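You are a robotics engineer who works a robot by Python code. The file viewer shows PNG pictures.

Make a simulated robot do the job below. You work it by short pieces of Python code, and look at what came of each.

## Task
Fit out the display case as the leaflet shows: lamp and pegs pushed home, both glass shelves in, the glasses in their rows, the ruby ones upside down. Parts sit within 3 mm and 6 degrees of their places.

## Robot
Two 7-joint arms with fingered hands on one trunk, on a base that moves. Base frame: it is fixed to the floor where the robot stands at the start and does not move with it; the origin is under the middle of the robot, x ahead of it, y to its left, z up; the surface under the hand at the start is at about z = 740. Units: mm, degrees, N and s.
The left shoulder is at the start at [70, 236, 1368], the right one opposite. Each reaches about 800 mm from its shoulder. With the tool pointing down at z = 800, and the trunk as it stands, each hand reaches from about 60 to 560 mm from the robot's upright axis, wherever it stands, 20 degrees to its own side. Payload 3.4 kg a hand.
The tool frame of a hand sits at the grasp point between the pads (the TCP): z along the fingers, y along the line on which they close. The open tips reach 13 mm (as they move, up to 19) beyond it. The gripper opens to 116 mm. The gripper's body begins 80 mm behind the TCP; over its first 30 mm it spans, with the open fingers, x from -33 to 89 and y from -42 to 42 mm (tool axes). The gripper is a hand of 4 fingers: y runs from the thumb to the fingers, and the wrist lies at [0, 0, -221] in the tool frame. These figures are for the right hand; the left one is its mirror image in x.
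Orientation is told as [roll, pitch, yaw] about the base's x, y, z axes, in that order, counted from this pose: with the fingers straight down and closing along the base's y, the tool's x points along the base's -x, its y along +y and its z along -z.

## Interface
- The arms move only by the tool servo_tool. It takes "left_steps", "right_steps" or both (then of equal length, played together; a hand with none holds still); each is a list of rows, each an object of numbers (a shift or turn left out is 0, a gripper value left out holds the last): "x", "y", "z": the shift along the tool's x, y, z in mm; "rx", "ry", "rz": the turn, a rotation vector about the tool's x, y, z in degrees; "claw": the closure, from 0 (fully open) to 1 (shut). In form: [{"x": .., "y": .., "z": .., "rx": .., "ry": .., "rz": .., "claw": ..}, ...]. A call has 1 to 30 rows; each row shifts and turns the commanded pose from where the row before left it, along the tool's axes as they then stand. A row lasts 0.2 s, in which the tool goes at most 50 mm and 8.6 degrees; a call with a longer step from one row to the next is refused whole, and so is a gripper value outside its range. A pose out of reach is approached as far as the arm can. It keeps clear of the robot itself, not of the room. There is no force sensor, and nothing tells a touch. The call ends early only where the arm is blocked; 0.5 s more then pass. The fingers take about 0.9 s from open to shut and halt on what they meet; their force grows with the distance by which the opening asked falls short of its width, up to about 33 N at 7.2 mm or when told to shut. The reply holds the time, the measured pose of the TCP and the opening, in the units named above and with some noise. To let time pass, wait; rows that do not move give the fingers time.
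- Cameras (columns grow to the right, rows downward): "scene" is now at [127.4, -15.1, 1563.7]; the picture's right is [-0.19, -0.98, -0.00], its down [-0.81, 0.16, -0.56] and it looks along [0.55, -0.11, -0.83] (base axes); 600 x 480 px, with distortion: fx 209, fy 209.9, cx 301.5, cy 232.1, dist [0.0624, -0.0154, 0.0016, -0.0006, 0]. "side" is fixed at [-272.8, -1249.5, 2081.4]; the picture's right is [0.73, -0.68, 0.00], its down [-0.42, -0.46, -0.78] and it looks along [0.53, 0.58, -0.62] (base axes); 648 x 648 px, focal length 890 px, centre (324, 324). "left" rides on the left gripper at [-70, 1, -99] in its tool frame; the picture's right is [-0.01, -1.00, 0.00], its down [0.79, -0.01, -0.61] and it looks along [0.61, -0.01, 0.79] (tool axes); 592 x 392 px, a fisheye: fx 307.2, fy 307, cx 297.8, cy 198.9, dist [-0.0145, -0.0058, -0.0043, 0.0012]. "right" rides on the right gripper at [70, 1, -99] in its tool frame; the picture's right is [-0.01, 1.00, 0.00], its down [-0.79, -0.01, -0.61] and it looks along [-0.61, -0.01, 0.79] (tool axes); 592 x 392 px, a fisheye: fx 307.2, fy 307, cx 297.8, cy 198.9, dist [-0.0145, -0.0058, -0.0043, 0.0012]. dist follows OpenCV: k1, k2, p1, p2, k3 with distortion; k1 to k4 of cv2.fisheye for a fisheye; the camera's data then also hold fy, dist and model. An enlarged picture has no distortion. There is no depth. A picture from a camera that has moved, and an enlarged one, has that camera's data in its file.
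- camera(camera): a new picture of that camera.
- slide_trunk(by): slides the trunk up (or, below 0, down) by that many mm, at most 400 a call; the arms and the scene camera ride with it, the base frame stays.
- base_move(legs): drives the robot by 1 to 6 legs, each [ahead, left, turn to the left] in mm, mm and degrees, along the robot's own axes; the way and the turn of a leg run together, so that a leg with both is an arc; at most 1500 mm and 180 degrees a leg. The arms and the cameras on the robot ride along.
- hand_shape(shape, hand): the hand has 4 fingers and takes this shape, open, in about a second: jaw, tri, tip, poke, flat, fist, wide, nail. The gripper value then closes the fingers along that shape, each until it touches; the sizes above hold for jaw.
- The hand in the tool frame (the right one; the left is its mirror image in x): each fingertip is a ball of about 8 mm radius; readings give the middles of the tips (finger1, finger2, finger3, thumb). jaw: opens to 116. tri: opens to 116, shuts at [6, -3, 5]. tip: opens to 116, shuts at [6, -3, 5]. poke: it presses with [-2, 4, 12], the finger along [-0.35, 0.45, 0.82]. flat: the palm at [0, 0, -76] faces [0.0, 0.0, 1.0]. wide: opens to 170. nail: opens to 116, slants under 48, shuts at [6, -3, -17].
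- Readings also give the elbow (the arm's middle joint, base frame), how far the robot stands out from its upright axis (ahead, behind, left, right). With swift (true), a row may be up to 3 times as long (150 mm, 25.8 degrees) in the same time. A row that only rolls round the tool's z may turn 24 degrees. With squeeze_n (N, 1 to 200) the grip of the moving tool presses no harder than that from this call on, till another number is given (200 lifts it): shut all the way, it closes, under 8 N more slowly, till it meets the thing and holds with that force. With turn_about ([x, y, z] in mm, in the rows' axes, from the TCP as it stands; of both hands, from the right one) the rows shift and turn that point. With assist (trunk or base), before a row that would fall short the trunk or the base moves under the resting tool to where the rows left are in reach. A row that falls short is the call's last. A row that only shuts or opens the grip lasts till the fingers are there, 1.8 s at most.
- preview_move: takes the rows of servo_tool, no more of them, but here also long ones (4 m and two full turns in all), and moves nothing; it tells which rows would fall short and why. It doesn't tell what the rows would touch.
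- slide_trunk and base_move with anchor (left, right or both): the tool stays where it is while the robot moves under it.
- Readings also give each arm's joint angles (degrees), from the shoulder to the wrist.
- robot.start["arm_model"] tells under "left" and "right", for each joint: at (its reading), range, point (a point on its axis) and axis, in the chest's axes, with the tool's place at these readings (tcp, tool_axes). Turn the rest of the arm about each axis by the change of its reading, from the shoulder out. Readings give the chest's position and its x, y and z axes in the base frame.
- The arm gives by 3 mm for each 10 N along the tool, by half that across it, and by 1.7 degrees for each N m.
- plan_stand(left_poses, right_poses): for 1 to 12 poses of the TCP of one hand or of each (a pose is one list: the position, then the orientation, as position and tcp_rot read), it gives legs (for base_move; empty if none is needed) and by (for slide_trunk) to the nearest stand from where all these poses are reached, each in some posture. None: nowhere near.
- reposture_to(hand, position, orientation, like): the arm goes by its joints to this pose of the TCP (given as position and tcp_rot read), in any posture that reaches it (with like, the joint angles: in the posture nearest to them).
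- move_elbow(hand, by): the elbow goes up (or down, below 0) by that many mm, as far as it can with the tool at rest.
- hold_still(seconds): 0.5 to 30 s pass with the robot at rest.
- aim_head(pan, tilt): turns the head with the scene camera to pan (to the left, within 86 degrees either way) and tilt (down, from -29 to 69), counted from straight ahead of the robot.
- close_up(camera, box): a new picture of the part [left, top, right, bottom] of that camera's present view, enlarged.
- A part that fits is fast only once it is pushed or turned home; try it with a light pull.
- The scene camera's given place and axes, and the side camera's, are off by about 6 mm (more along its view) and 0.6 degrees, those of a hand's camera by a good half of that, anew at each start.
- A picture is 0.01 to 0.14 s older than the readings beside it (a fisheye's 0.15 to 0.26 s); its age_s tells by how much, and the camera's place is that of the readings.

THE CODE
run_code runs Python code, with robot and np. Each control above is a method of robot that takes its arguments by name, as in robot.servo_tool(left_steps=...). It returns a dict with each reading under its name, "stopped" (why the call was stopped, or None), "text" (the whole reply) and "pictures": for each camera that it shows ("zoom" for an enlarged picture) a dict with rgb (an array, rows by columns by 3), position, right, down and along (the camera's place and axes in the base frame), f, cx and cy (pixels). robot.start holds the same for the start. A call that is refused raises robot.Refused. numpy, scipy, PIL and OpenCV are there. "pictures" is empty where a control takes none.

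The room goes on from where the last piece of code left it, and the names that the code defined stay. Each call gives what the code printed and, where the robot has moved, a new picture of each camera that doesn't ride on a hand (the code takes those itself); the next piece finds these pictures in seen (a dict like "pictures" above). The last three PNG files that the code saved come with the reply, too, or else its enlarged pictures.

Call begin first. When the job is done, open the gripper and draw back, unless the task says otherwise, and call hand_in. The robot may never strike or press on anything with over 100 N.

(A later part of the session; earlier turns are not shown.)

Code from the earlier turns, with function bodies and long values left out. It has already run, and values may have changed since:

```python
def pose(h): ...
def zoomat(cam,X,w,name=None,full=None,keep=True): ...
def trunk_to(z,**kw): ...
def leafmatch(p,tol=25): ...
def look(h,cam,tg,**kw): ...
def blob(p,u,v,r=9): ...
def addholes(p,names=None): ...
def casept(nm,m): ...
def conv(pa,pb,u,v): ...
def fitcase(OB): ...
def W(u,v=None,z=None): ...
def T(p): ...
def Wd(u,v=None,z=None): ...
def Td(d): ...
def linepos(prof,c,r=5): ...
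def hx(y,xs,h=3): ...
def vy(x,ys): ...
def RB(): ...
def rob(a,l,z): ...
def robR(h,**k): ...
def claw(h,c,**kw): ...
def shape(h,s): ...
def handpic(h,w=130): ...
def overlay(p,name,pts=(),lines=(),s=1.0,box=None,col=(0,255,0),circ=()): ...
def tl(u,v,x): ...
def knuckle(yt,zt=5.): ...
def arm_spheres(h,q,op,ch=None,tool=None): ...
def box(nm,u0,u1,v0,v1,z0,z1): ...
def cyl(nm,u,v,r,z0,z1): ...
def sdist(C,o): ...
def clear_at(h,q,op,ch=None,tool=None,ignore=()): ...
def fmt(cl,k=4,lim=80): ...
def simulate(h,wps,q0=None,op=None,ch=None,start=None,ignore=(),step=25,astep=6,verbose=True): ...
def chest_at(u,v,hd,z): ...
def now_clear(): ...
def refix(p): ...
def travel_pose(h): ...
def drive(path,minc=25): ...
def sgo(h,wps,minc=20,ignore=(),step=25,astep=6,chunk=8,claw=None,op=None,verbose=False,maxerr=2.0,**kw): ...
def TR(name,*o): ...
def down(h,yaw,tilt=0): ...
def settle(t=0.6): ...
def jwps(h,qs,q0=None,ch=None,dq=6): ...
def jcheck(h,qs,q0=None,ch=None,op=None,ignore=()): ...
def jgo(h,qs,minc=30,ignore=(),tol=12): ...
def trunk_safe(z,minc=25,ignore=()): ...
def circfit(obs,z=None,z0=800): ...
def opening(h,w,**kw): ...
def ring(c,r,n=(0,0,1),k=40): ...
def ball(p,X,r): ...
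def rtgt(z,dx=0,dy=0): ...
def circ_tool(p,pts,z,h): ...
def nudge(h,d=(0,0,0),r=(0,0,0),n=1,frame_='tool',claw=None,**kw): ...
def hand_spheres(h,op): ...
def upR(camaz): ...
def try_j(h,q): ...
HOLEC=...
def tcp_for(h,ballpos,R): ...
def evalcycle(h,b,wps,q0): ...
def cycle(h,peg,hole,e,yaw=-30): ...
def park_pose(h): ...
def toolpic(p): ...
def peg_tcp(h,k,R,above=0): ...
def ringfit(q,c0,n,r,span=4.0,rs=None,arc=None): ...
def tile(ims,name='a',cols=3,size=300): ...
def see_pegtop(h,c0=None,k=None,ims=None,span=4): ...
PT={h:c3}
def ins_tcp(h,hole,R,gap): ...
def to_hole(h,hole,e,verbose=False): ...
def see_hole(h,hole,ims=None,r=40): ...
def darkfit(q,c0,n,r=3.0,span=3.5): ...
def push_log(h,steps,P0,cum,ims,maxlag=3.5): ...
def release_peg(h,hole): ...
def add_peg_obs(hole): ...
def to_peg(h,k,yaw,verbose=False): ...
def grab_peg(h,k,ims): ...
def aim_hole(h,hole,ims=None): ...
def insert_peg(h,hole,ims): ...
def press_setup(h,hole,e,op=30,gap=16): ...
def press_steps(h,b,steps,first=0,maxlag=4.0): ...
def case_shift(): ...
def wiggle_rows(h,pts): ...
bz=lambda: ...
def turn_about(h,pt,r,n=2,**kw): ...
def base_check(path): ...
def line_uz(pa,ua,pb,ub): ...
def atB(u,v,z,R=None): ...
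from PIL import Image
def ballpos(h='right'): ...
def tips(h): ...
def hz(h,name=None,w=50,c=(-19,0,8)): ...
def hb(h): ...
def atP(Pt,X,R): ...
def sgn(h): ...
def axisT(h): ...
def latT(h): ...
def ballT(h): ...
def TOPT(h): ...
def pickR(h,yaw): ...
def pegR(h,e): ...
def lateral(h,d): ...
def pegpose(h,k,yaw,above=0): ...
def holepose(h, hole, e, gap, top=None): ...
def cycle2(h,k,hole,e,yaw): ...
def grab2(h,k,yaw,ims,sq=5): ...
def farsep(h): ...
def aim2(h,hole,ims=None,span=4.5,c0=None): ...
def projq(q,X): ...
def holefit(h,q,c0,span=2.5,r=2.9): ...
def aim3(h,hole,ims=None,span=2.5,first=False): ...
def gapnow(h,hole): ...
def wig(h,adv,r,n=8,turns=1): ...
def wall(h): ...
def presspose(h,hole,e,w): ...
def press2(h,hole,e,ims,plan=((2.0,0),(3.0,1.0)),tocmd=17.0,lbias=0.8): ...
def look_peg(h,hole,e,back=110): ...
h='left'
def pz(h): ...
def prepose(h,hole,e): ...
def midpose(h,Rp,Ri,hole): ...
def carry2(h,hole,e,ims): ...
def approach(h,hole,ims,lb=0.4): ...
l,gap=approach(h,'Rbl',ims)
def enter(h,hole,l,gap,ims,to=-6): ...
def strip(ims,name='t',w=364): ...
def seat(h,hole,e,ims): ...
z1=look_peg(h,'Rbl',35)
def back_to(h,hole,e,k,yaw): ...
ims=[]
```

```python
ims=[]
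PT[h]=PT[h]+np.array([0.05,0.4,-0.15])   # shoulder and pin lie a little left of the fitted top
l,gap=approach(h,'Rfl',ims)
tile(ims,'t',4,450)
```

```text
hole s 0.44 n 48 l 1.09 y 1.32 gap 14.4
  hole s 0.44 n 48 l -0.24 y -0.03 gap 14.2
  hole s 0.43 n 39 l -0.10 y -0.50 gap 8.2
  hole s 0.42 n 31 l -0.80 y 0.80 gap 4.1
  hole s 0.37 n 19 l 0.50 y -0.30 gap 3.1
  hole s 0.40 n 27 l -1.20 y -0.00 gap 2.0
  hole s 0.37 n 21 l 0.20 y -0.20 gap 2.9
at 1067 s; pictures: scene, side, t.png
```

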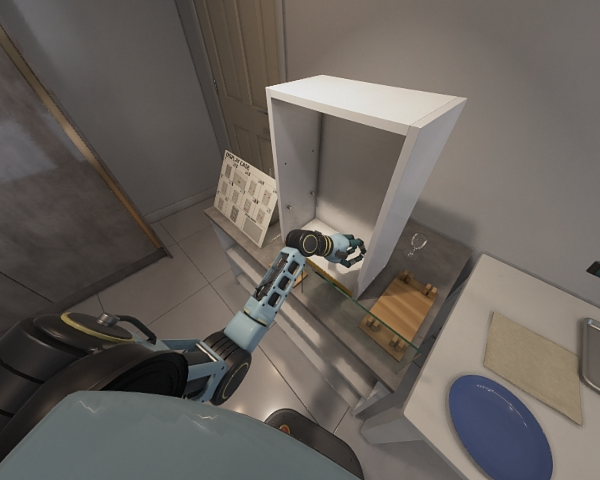

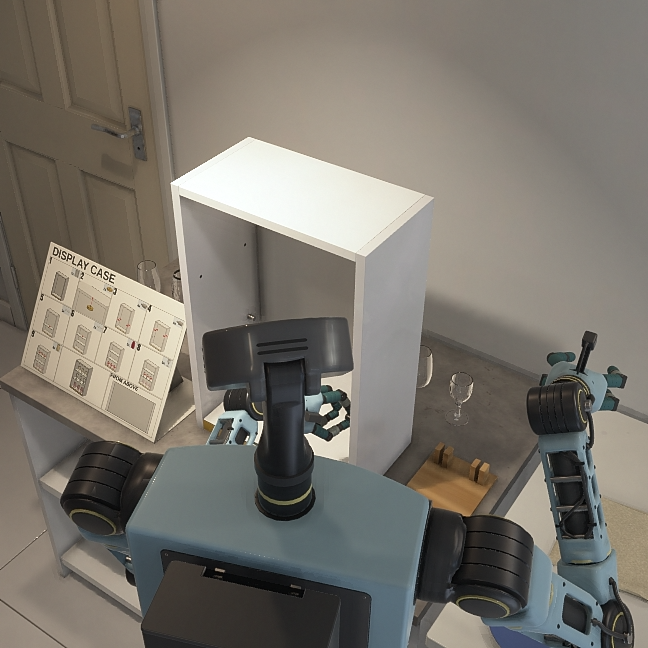

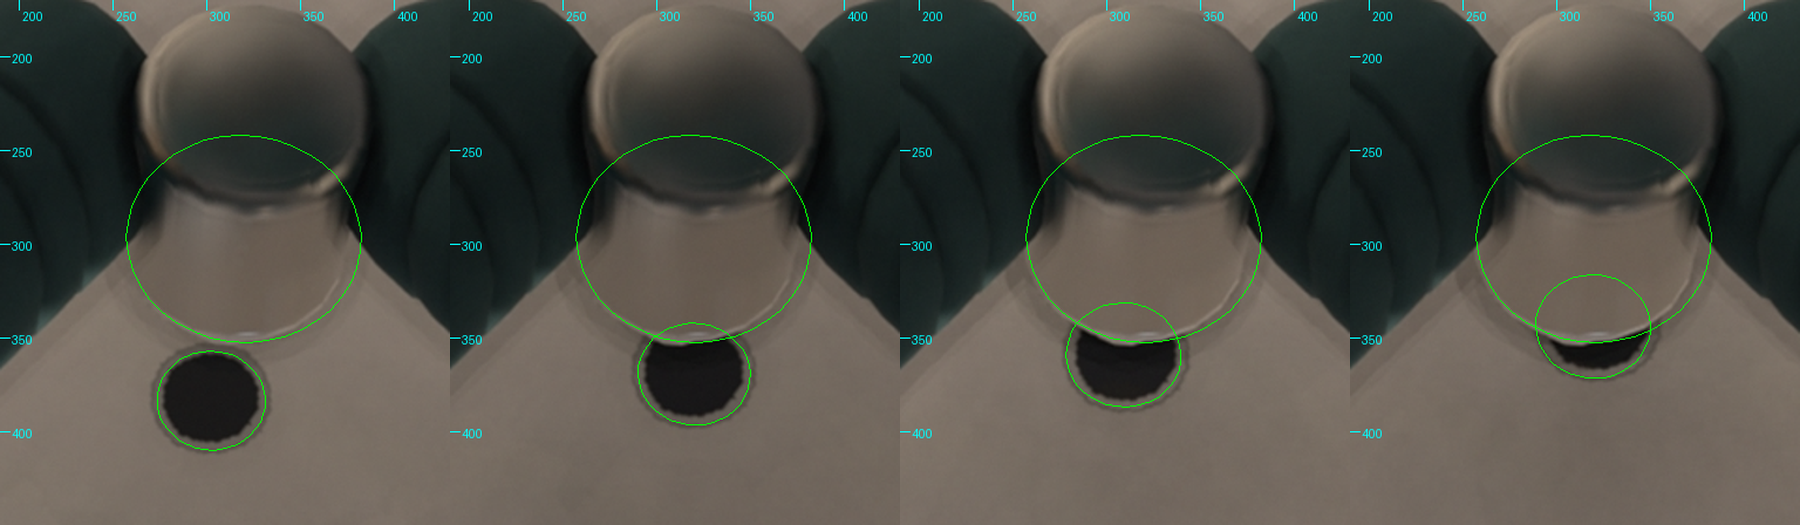

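```python
ims=[pz(h)]
enter(h,'Rfl',latT(h)*0.3+np.array([0,-0.6,0]),2.7,ims,to=-6)
strip(ims)
```

```text
cmd 0.5 gap 0.6 23.4
  cmd -1.7 gap -2.5 23.4
  cmd -3.9 gap -3.6 23.4
  cmd -6.0 gap -5.1 23.4
at 1074 s; pictures: scene, side, t.png
```

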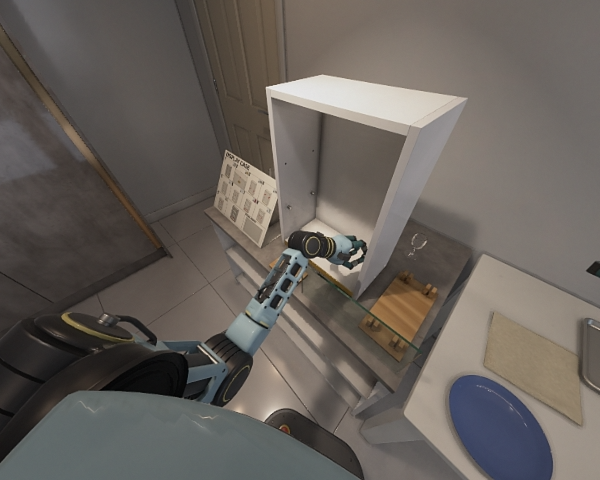

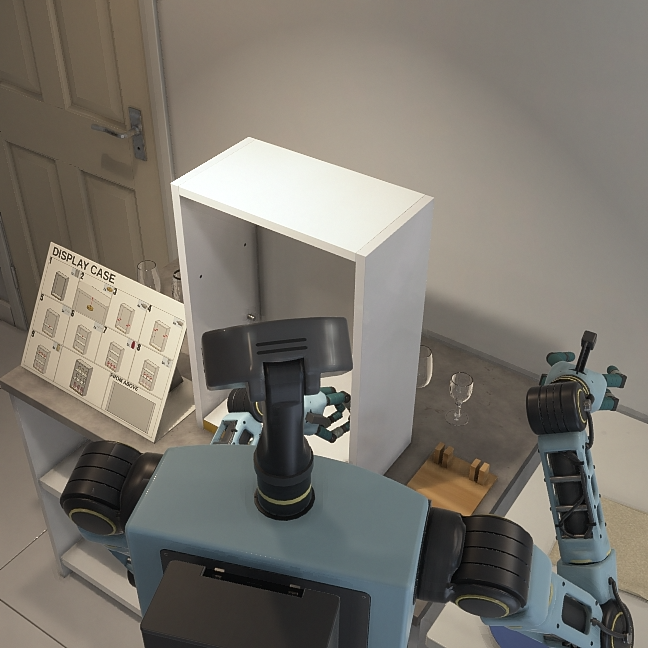

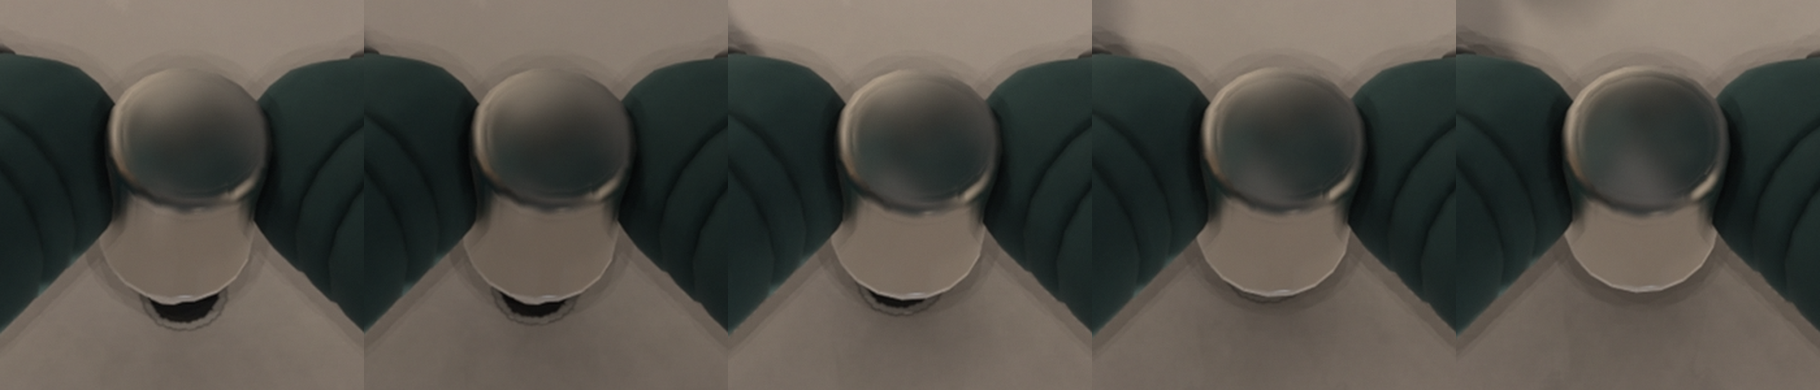

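```python
ims=[]
claw(h,1,squeeze_n=14); settle()
for i in range(2):
    wig(h,2.0,1.3,8,2); settle(); print('  gap %.1f wall %.1f'%(gapnow(h,'Rfl'),wall(h)),farsep(h)); ims.append(pz(h))
strip(ims,w=500)
```

```text
gap -6.2 wall 12.3 21.9
  gap -7.6 wall 10.9 21.5
at 1083 s; pictures: scene, side, t.png
```

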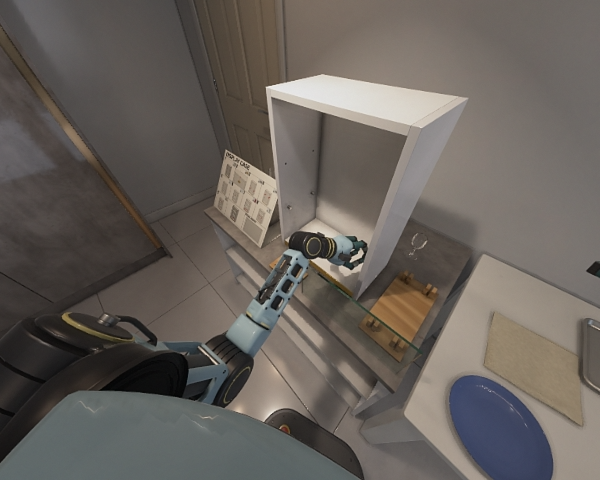

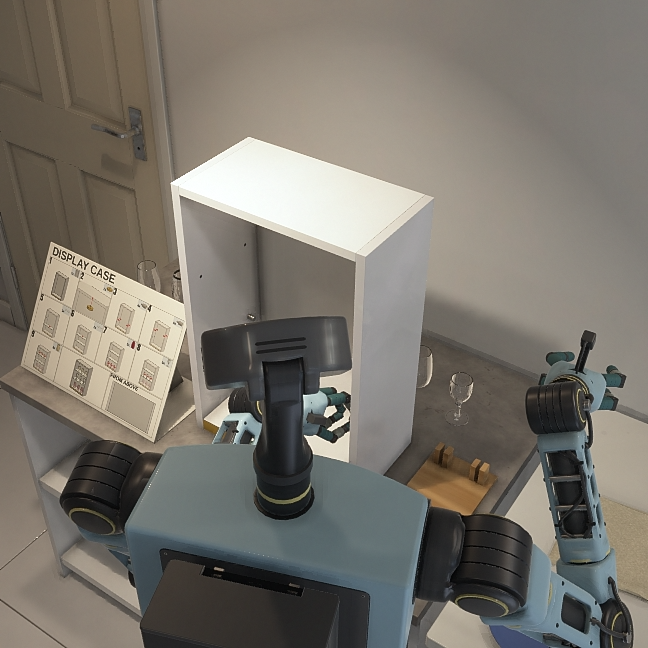

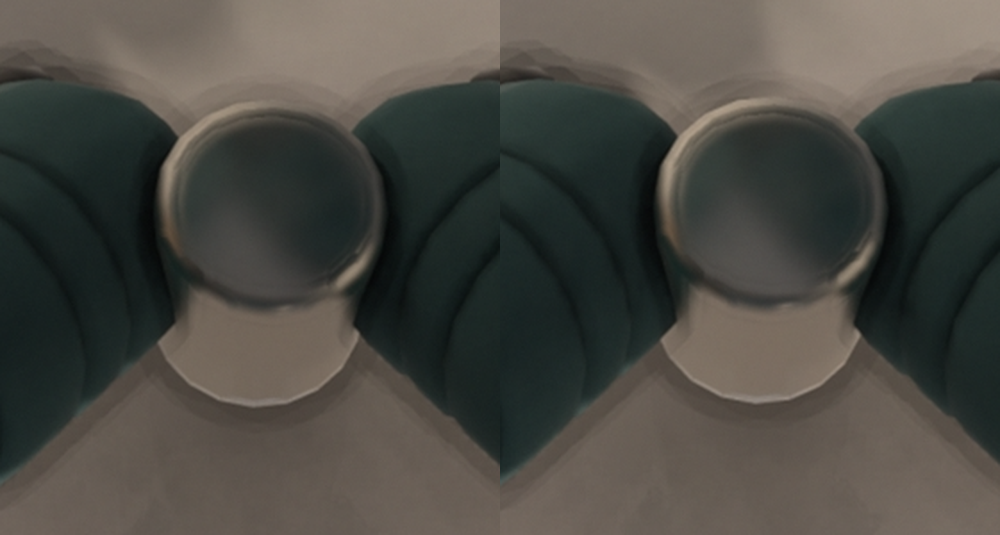

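```python
def letgo(h,ims):
    a=axisT(h); nudge(h,-a*2,n=2); opening(h,20); settle(); ims.append(pz(h))
    nudge(h,-a*(31-wall(h)),n=4); settle()
ims=[]
letgo(h,ims)
press2(h,'Rfl',35,ims,plan=((2.0,0.7),(3.0,0.8)),tocmd=16.5)
z1=look_peg(h,'Rfl',35)
strip(ims); Image.fromarray(z1['rgb']).save('z1.png'); print(case_shift())
```

```text
left at [  35.3 -129.   936.6] err [-0.2  0.1 -0.9] [-0.1 -0.  -0. ] op 21.1 elb [-427. -116.  980.] q [ 14.  -0.  -8.  96.  36. -63. 155.] | caseR/tip 24, shelfA/palm 38
  cmd 16.5 wall 20.7
  cmd 15.8 wall 20.9 9.9
  cmd 15.0 wall 19.0 8.8
left at [ -53.  -137.5 1000.4] err [ 1.6 -0.3 -0.2] [-0.1 -0.1  0.2] op 49.3 elb [-473. -155.  967.] q [  1.  -5.  -2. 124.  32. -80. 158.] | shelfA/dist 31, caseR/tip 34
[(0, 0, 1.0), (0, 0, 1.0), (0, 0, 0.99), (0, 0, 1.0)]
at 1105 s; pictures: scene, side, t.png, z1.png
```

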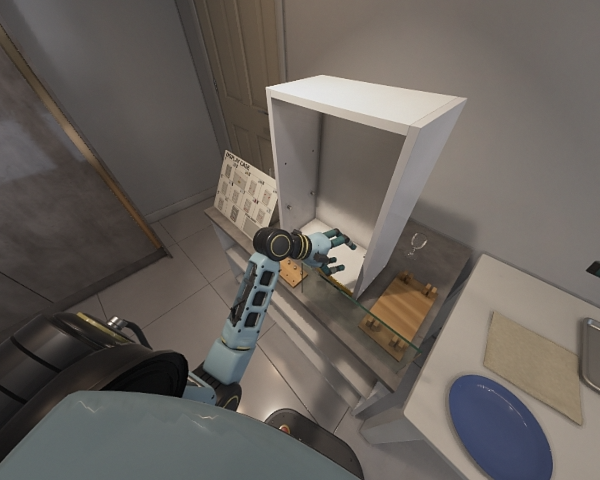

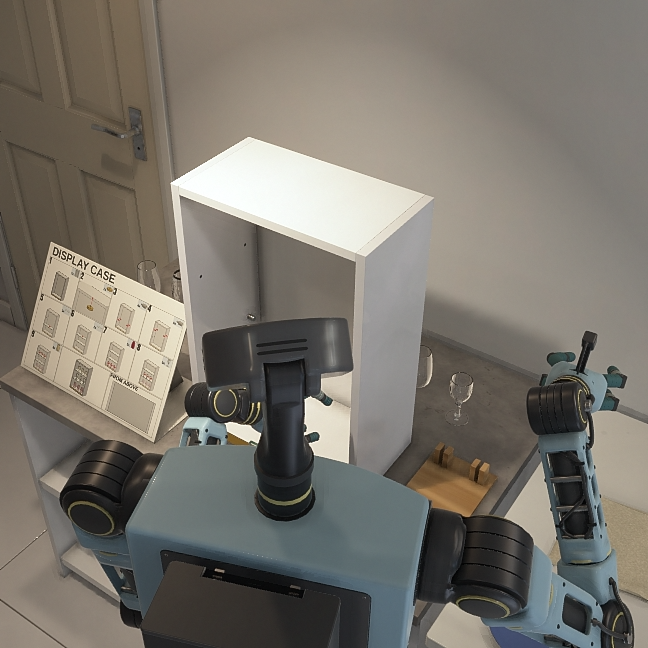

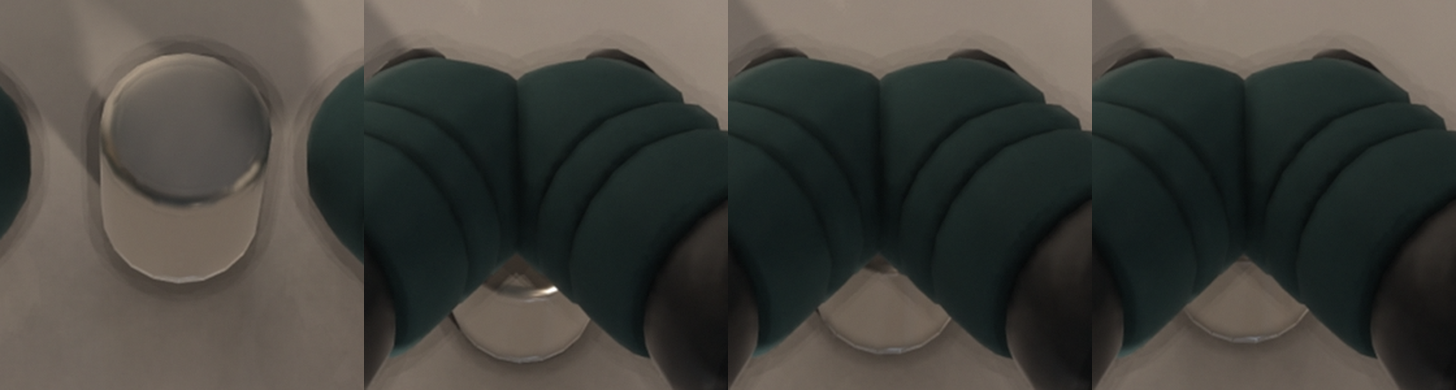

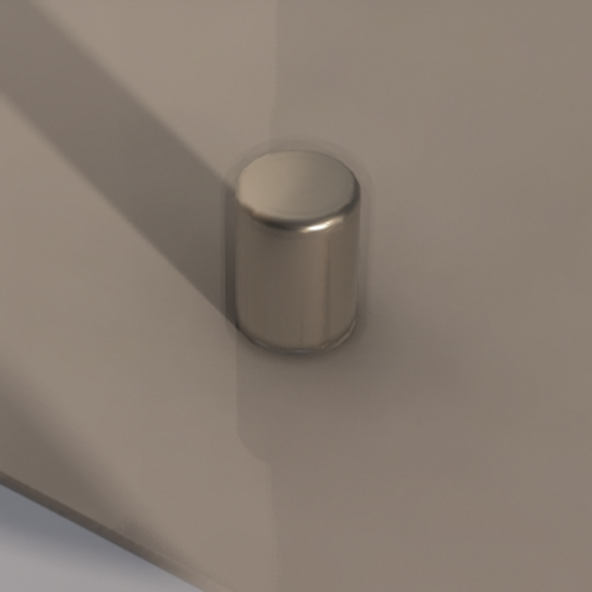

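```python
add_peg_obs('Rfl')
def carry2(h,hole,e,ims):
    P,Rp=pose(h); Ri=pegR(h,e)
    sgo(h,[(np.r_[P[:2],885 if h=='right' else 930],Rp),midpose(h,Rp,Ri,hole),prepose(h,hole,e)],minc=10,step=10,astep=3.5,chunk=30,op=10)
    sgo(h,[holepose(h,hole,e,14,PT[h])],minc=4,step=7,op=10,chunk=30); settle()
    c,s,q=see_pegtop(h,c0=PT[h],span=3); print('  carried: s %.1f'%s,'moved',np.round(c-PT[h],2),farsep(h))
    ims.append(overlay(q,None,lines=[ring(PT[h],5.9,n=axisT(h))]))
    if s<2.3 or farsep(h)<17 or np.linalg.norm(c-PT[h])>1.9: raise RuntimeError('peg crept or lost')
ims=[]
back_to(h,'Rfl',35,'B1',-15)
grab2(h,'B1',-15,ims)
carry2(h,'Rbu',15,ims)
l,gap=approach(h,'Rbu',ims)
tile(ims,'t',5,380)
```

```text
left at [-60.9 116.9 843.1] err [ 0.6 -1.   0.4] [ 0.   0.  -0.6] op 22.6 elb [-480.  -31.  990.] q [ 10.  18.  16.  66.  86. -57.   3.] | caseL/dist 56
left at [-61.4 117.9 799.7] err [0.1 0.1 1. ] [-0.1  0.   0.4] op 22.6 elb [-462.  -33.  994.] q [ 14.  17.  17.  53.  89. -56.  -8.] | pegboard/tip 19, table/tip 30, caseF/tip 50
  above: s 3.5 [ 0.2 -0.2 -0.7] ax 16.9
  at: s 3.6 [ 0.1  0.1 -0.1] ax -1.3
  shut: s 3.7 [ 0.2 -0.2 -0.6] ax -1.3
  held: s 4.1 [ 0.2  0.  -0.5] 23.2
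left at [ 125.4  -91.2 1129.3] err [0.9 0.2 0.4] [ 0.2  0.3 -0.1] op 0.1 elb [-330. -103. 1040.] q [ 37.  -5.  -0.  87.  41. -62. 148.] | caseB/tip 59
left at [ 170.3 -130.1 1116.8] err [-0.1  0.7  0.2] [-0.1  0.  -0.1] op 0.1 elb [-308. -121. 1057.] q [ 42. -10.  -3.  75.  38. -54. 146.] | caseB/tip 14, caseR/tip 22
  carried: s 3.9 moved [ 0.2  0.1 -0.5] 23.2
  hole s 0.27 n 48 l 1.48 y -1.49 gap 14.8
  hole s 0.28 n 48 l -0.39 y 0.03 gap 13.7
  hole s 0.32 n 48 l -1.10 y 0.50 gap 7.4
  hole s 0.31 n 36 l -1.40 y -0.10 gap 4.3
  hole s 0.35 n 20 l 0.10 y -0.10 gap 2.4
at 1145 s; pictures: scene, side, t.png
```

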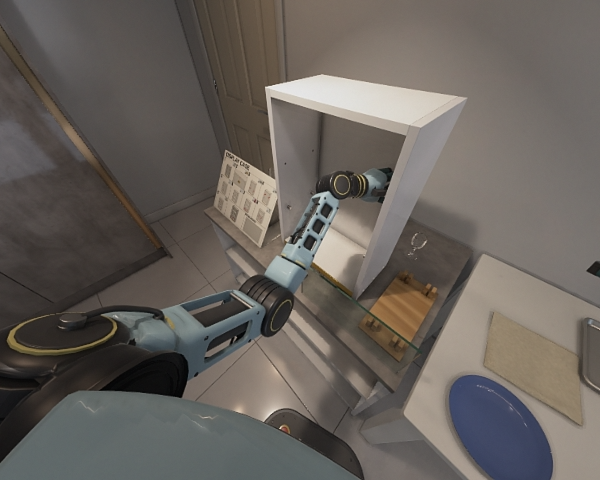

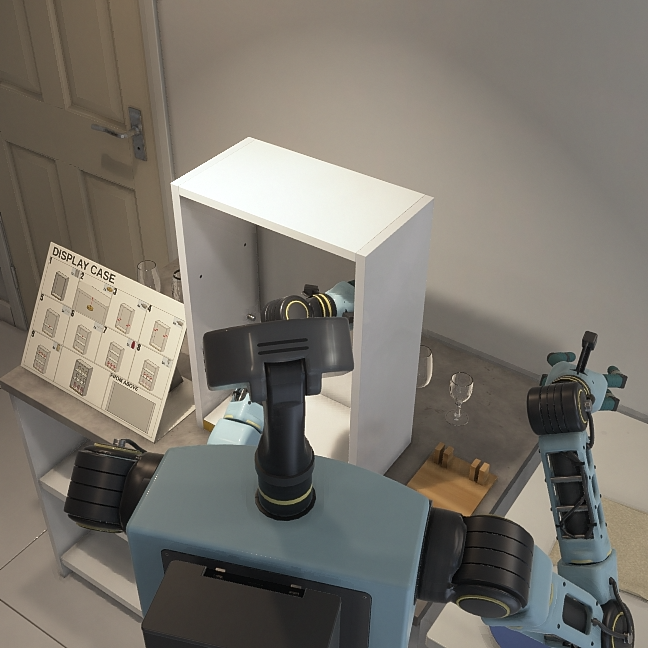

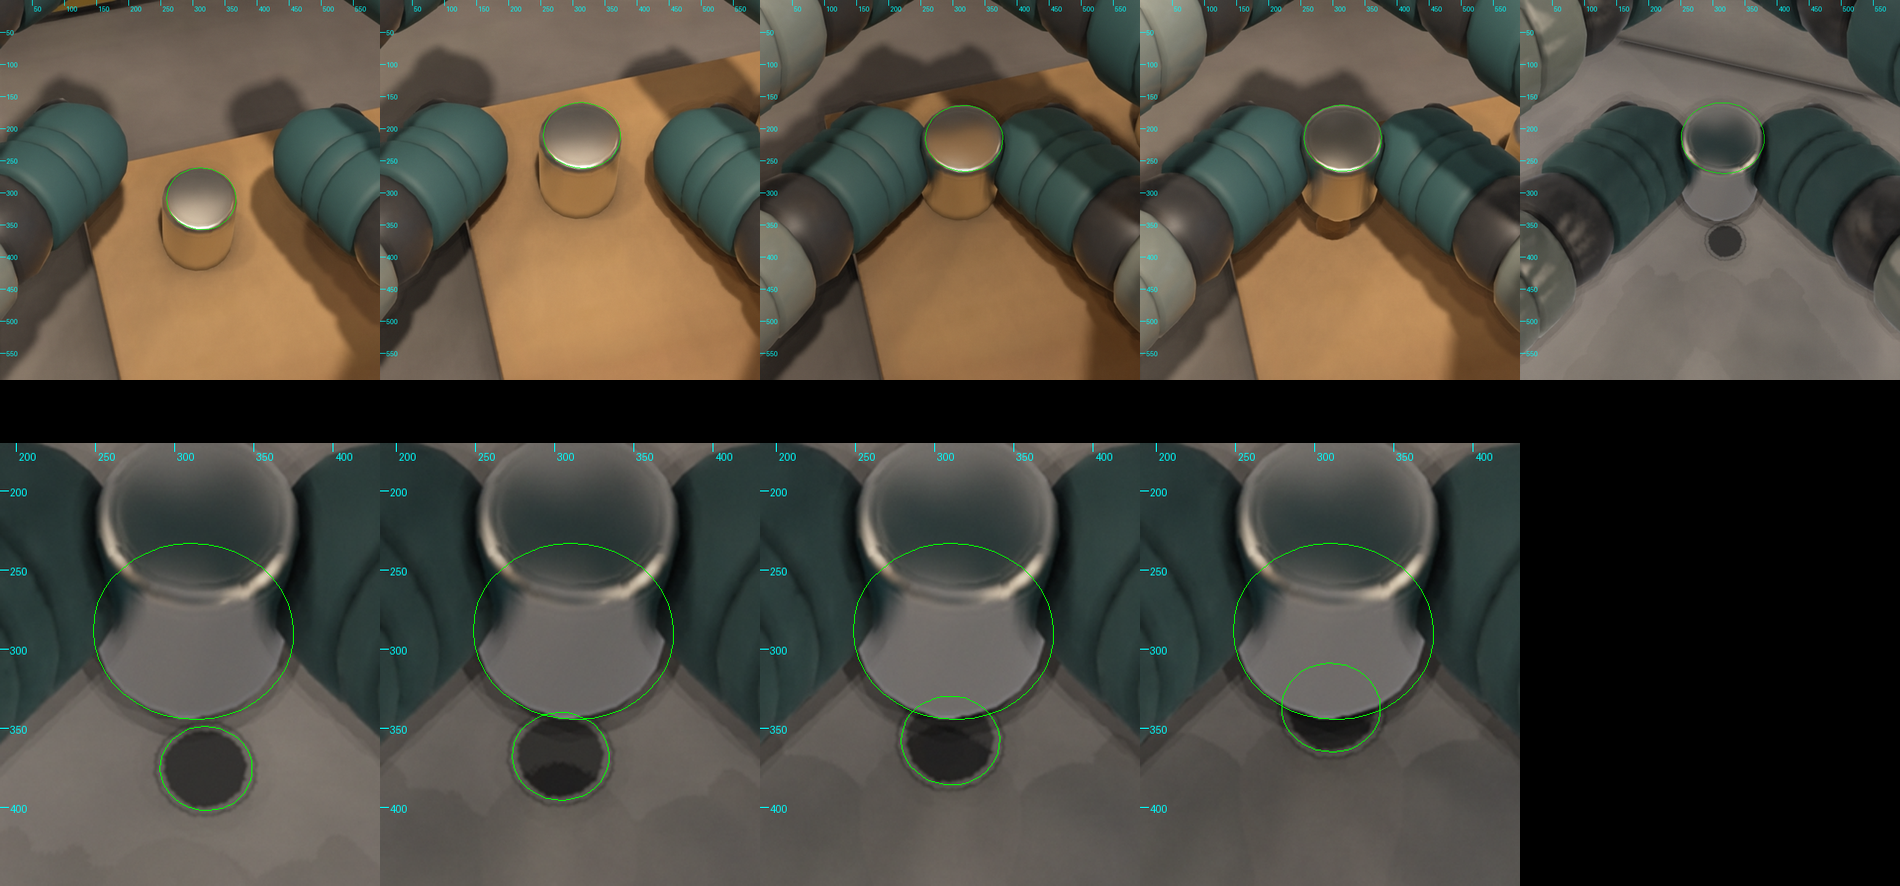

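```python
ims=[pz(h)]
enter(h,'Rbu',l*0.5+np.array([0,-0.2,0]),gap,ims,to=-6)
strip(ims)
```

```text
cmd 0.2 gap 1.1 23.2
  cmd -2.0 gap -0.7 23.2
  cmd -4.2 gap -2.7 23.2
  cmd -6.0 gap -6.3 19.3
at 1152 s; pictures: scene, side, t.png
```

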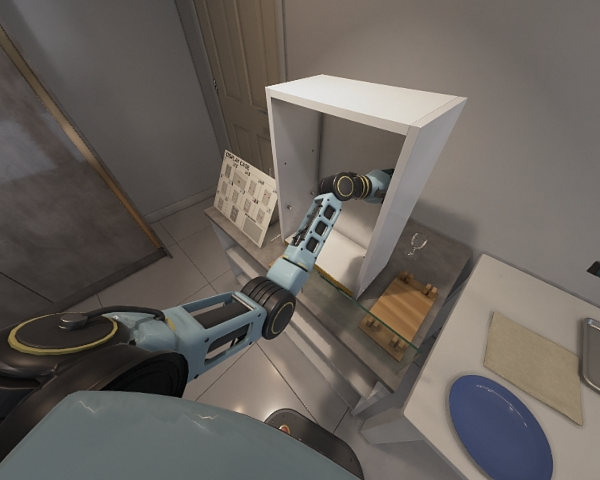

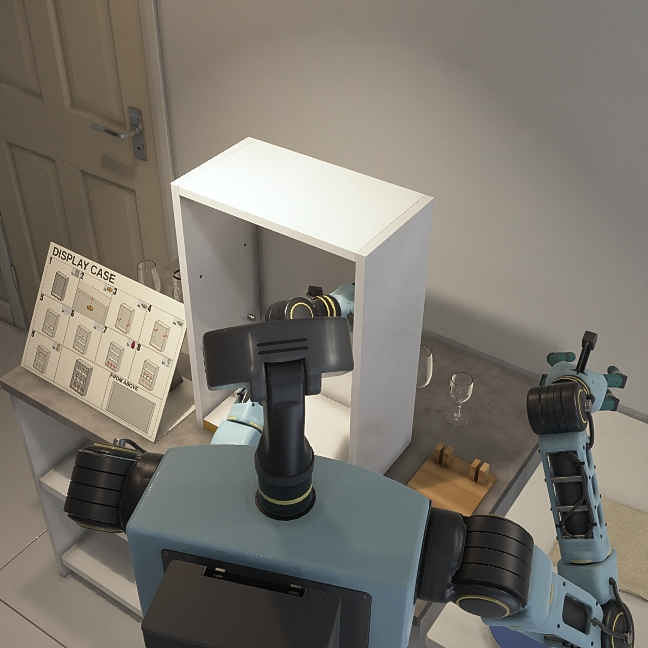

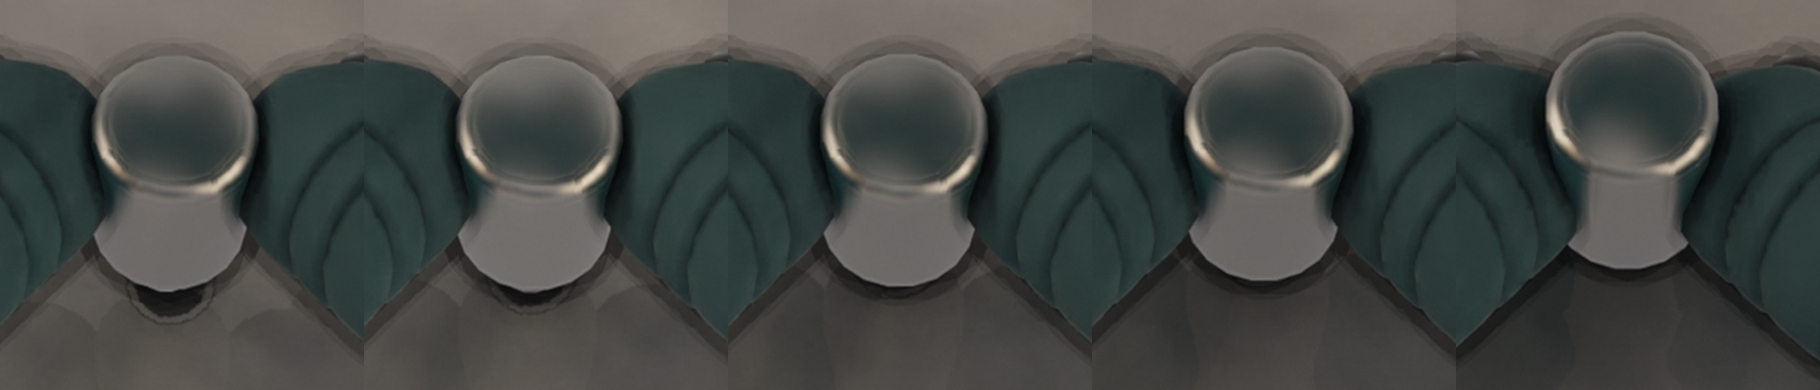

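```python
a=axisT(h); ims=[pz(h)]
print(tips(h))
for i in range(2):
    nudge(h,-a*1.5,n=3); settle(); ims.append(pz(h)); print('gap %.1f'%gapnow(h,'Rbu'),farsep(h))
strip(ims,w=560)
zs=zoomat('side',W(HOLEC['Rbu']),100,'z1')
```

```text
[[-18.6   8.7   5.3]
 [ 19.   10.1   3.5]
 [ 18.6  -9.2   4. ]
 [-19.4  -3.8   5.2]]
gap -3.8 19.3
gap -2.8 19.3
at 1155 s; pictures: scene, side, t.png, z1.png
```

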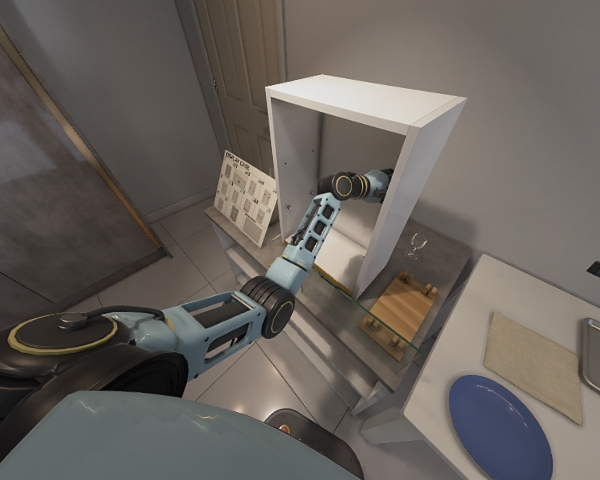

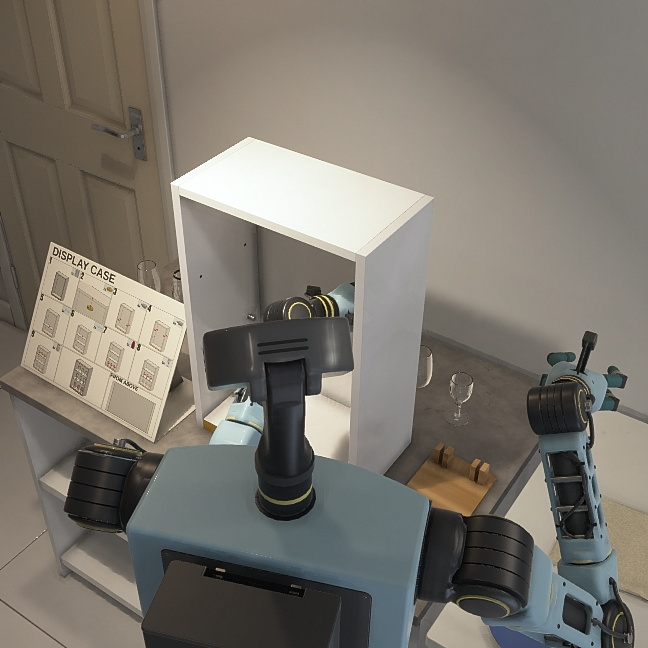

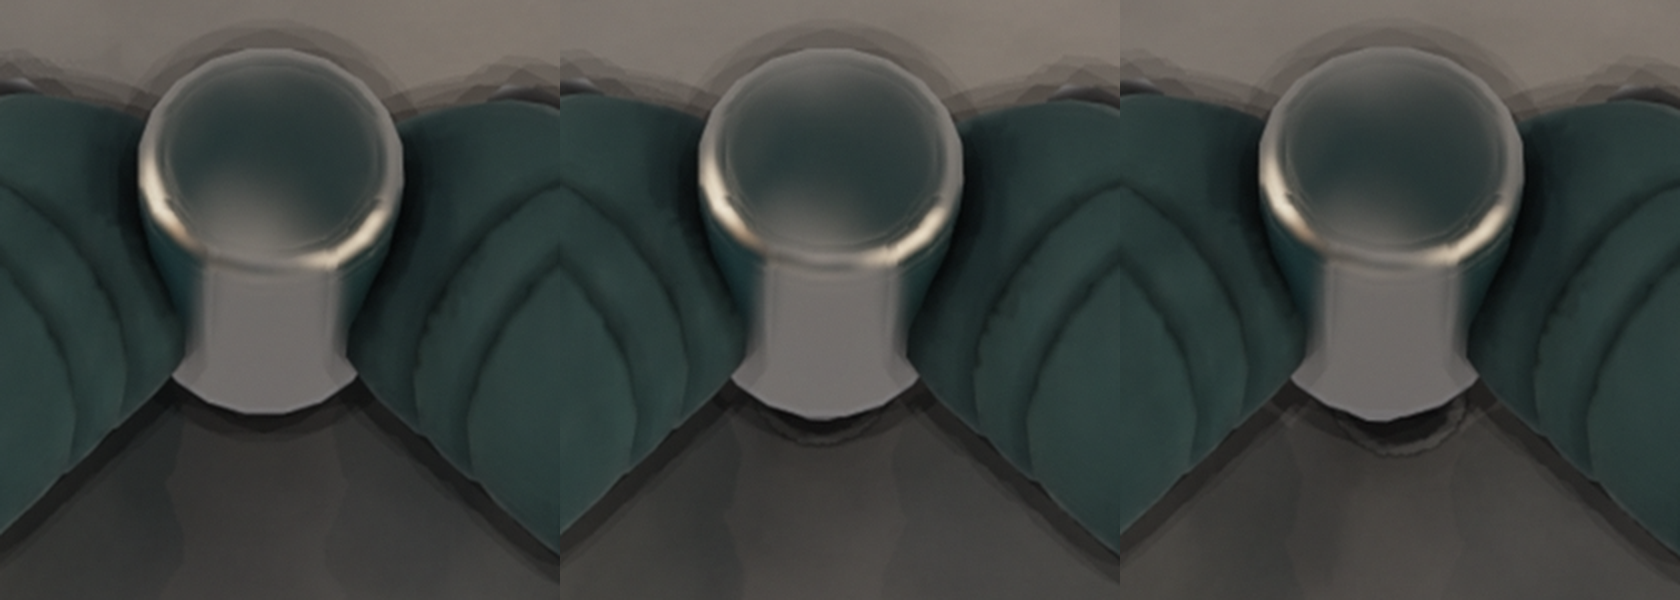

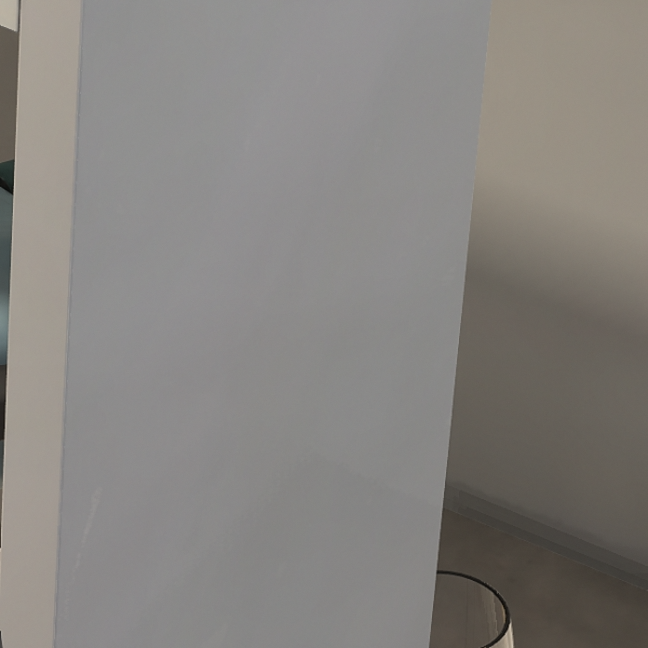

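```python
ims=[]
nudge(h,a*2.6+np.array([0,-0.5,0]),n=3); settle(); ims.append(pz(h)); print('wall %.1f'%wall(h),farsep(h))
claw(h,1,squeeze_n=18); settle(); ims.append(pz(h)); print('wall %.1f'%wall(h),farsep(h))
for i in range(2):
    wig(h,2.2,1.3,8,2); settle(); print('wall %.1f'%wall(h),farsep(h)); ims.append(pz(h))
strip(ims,w=450)
```

```text
wall 11.2 20.1
wall 11.0 18.9
wall 9.2 18.9
wall 8.2 18.9
at 1167 s; pictures: scene, side, t.png
```

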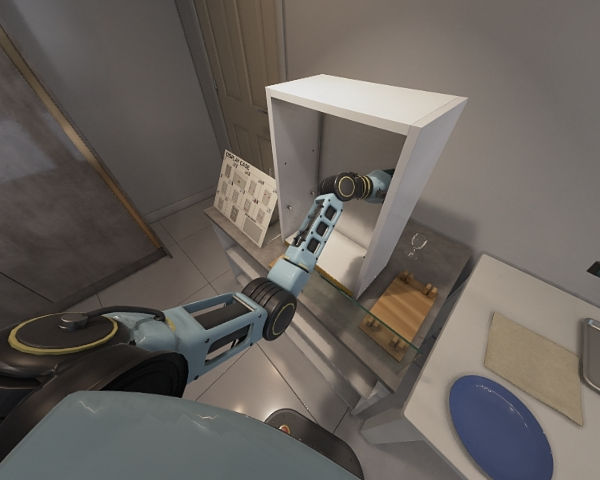

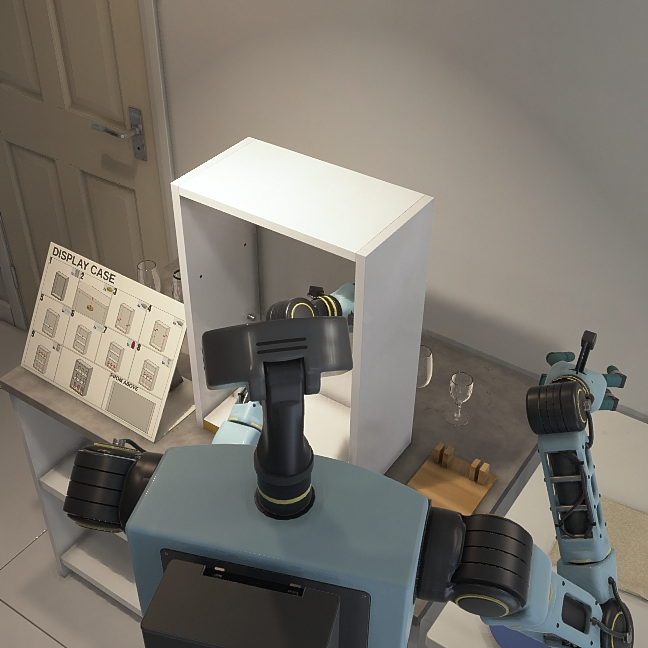

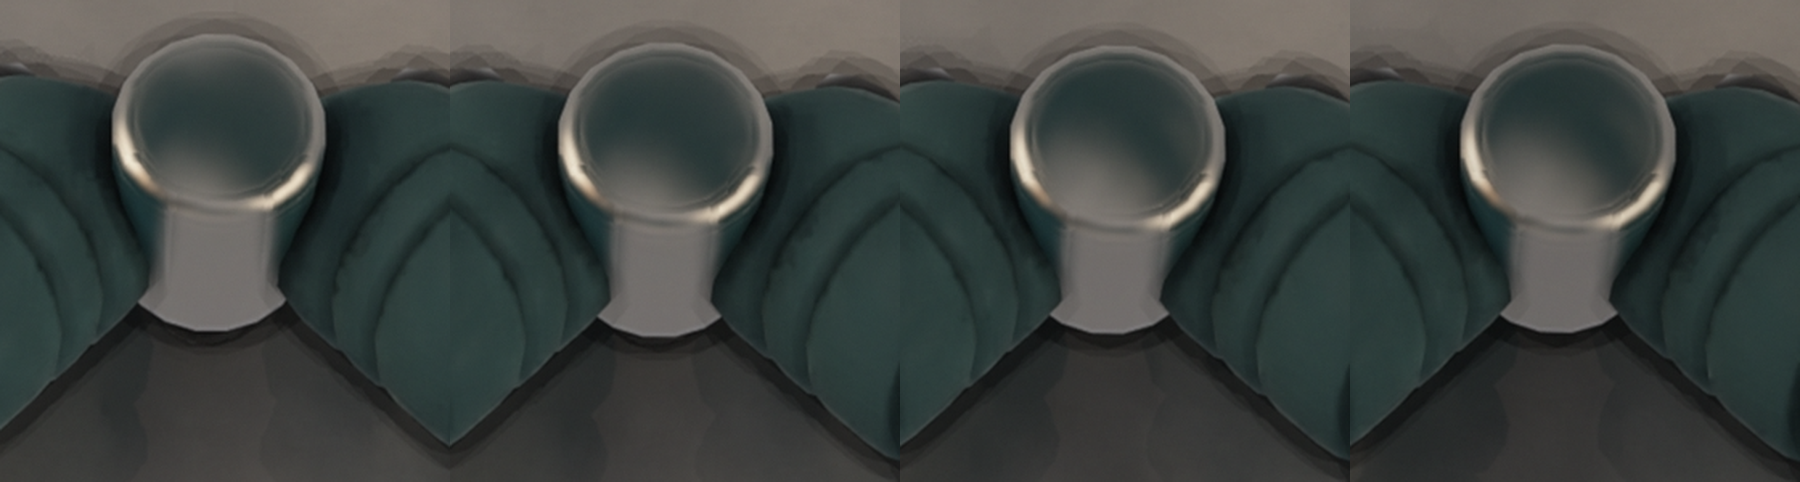

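```python
ims=[]
wig(h,1.5,1.5,8,2); settle(); print('wall %.1f'%wall(h),farsep(h)); ims.append(pz(h))
nudge(h,-a*2.5,n=2)
opening(h,12); settle(); ims.append(pz(h)); print('wall %.1f'%wall(h),farsep(h))
opening(h,16); settle(); ims.append(pz(h)); print('wall %.1f'%wall(h),farsep(h))
strip(ims,w=500)
```

```text
wall 7.2 18.9
wall 7.1 27.3
wall 7.1 31.9
at 1175 s; pictures: scene, side, t.png
```

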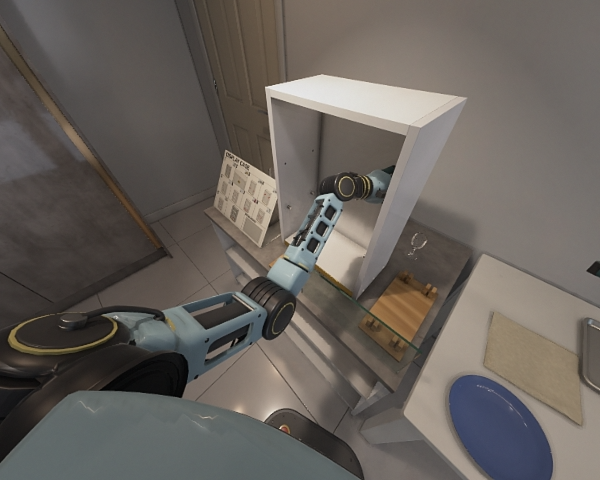

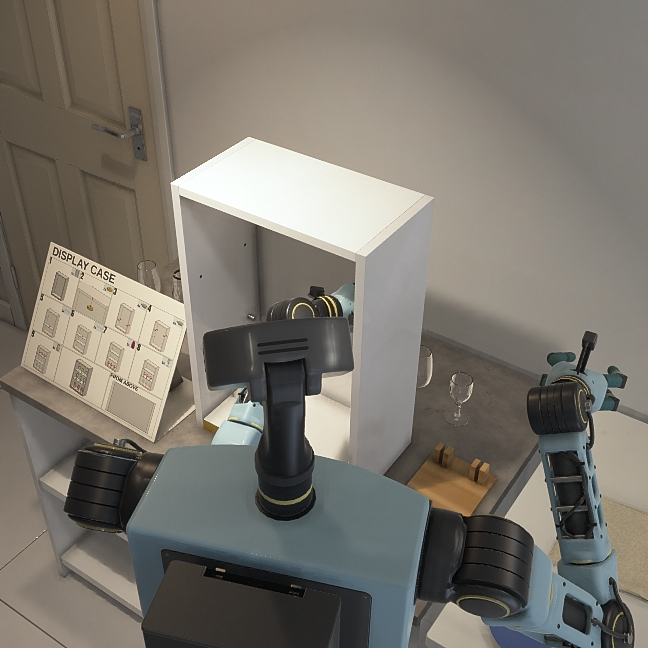

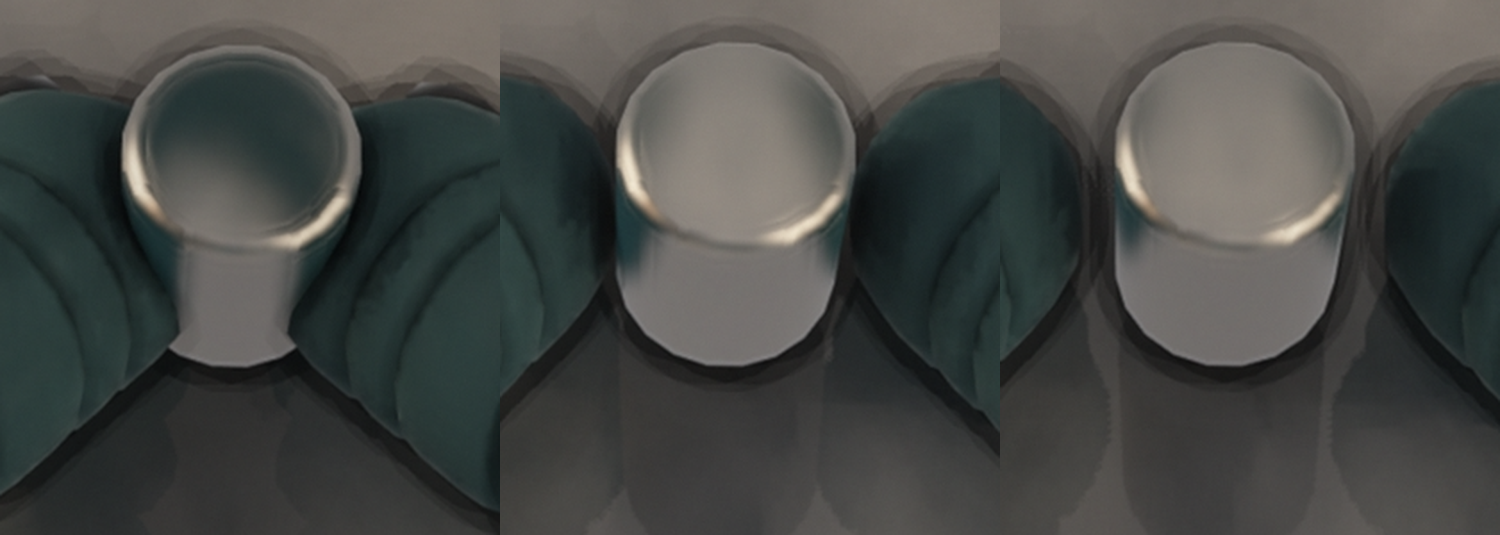

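```python
ims=[]
opening(h,22); nudge(h,-a*(32-wall(h)),n=5); settle()
press2(h,'Rbu',15,ims,plan=((2.0,0.7),(3.0,0.8)),tocmd=17)
z1=look_peg(h,'Rbu',15)
strip(ims); Image.fromarray(z1['rgb']).save('z1.png'); print(case_shift())
```

```text
left at [ 170.  -129.  1117.4] err [0.2 0.1 0.7] [ 0.2 -0.3 -0.3] op 21.2 elb [-308. -120. 1056.] q [ 42. -10.  -3.  75.  38. -54. 146.] | caseB/tip 11, caseR/tip 23
  cmd 17.0 wall 21.5
  cmd 16.3 wall 20.2 9.7
  cmd 15.5 wall 19.6 9.7
left at [  62.1 -136.5 1144.4] err [-1.5  0.7 -0.8] [ 0.2 -0.2  0.1] op 50.3 elb [-366. -131. 1009.] q [ 25.  -8.  -4. 109.  34. -68. 156.] | caseR/tip 16
[(0, 0, 1.0), (0, 0, 1.0), (0, 0, 1.0), (0, 0, 1.0)]
at 1196 s; pictures: scene, side, t.png, z1.png
```

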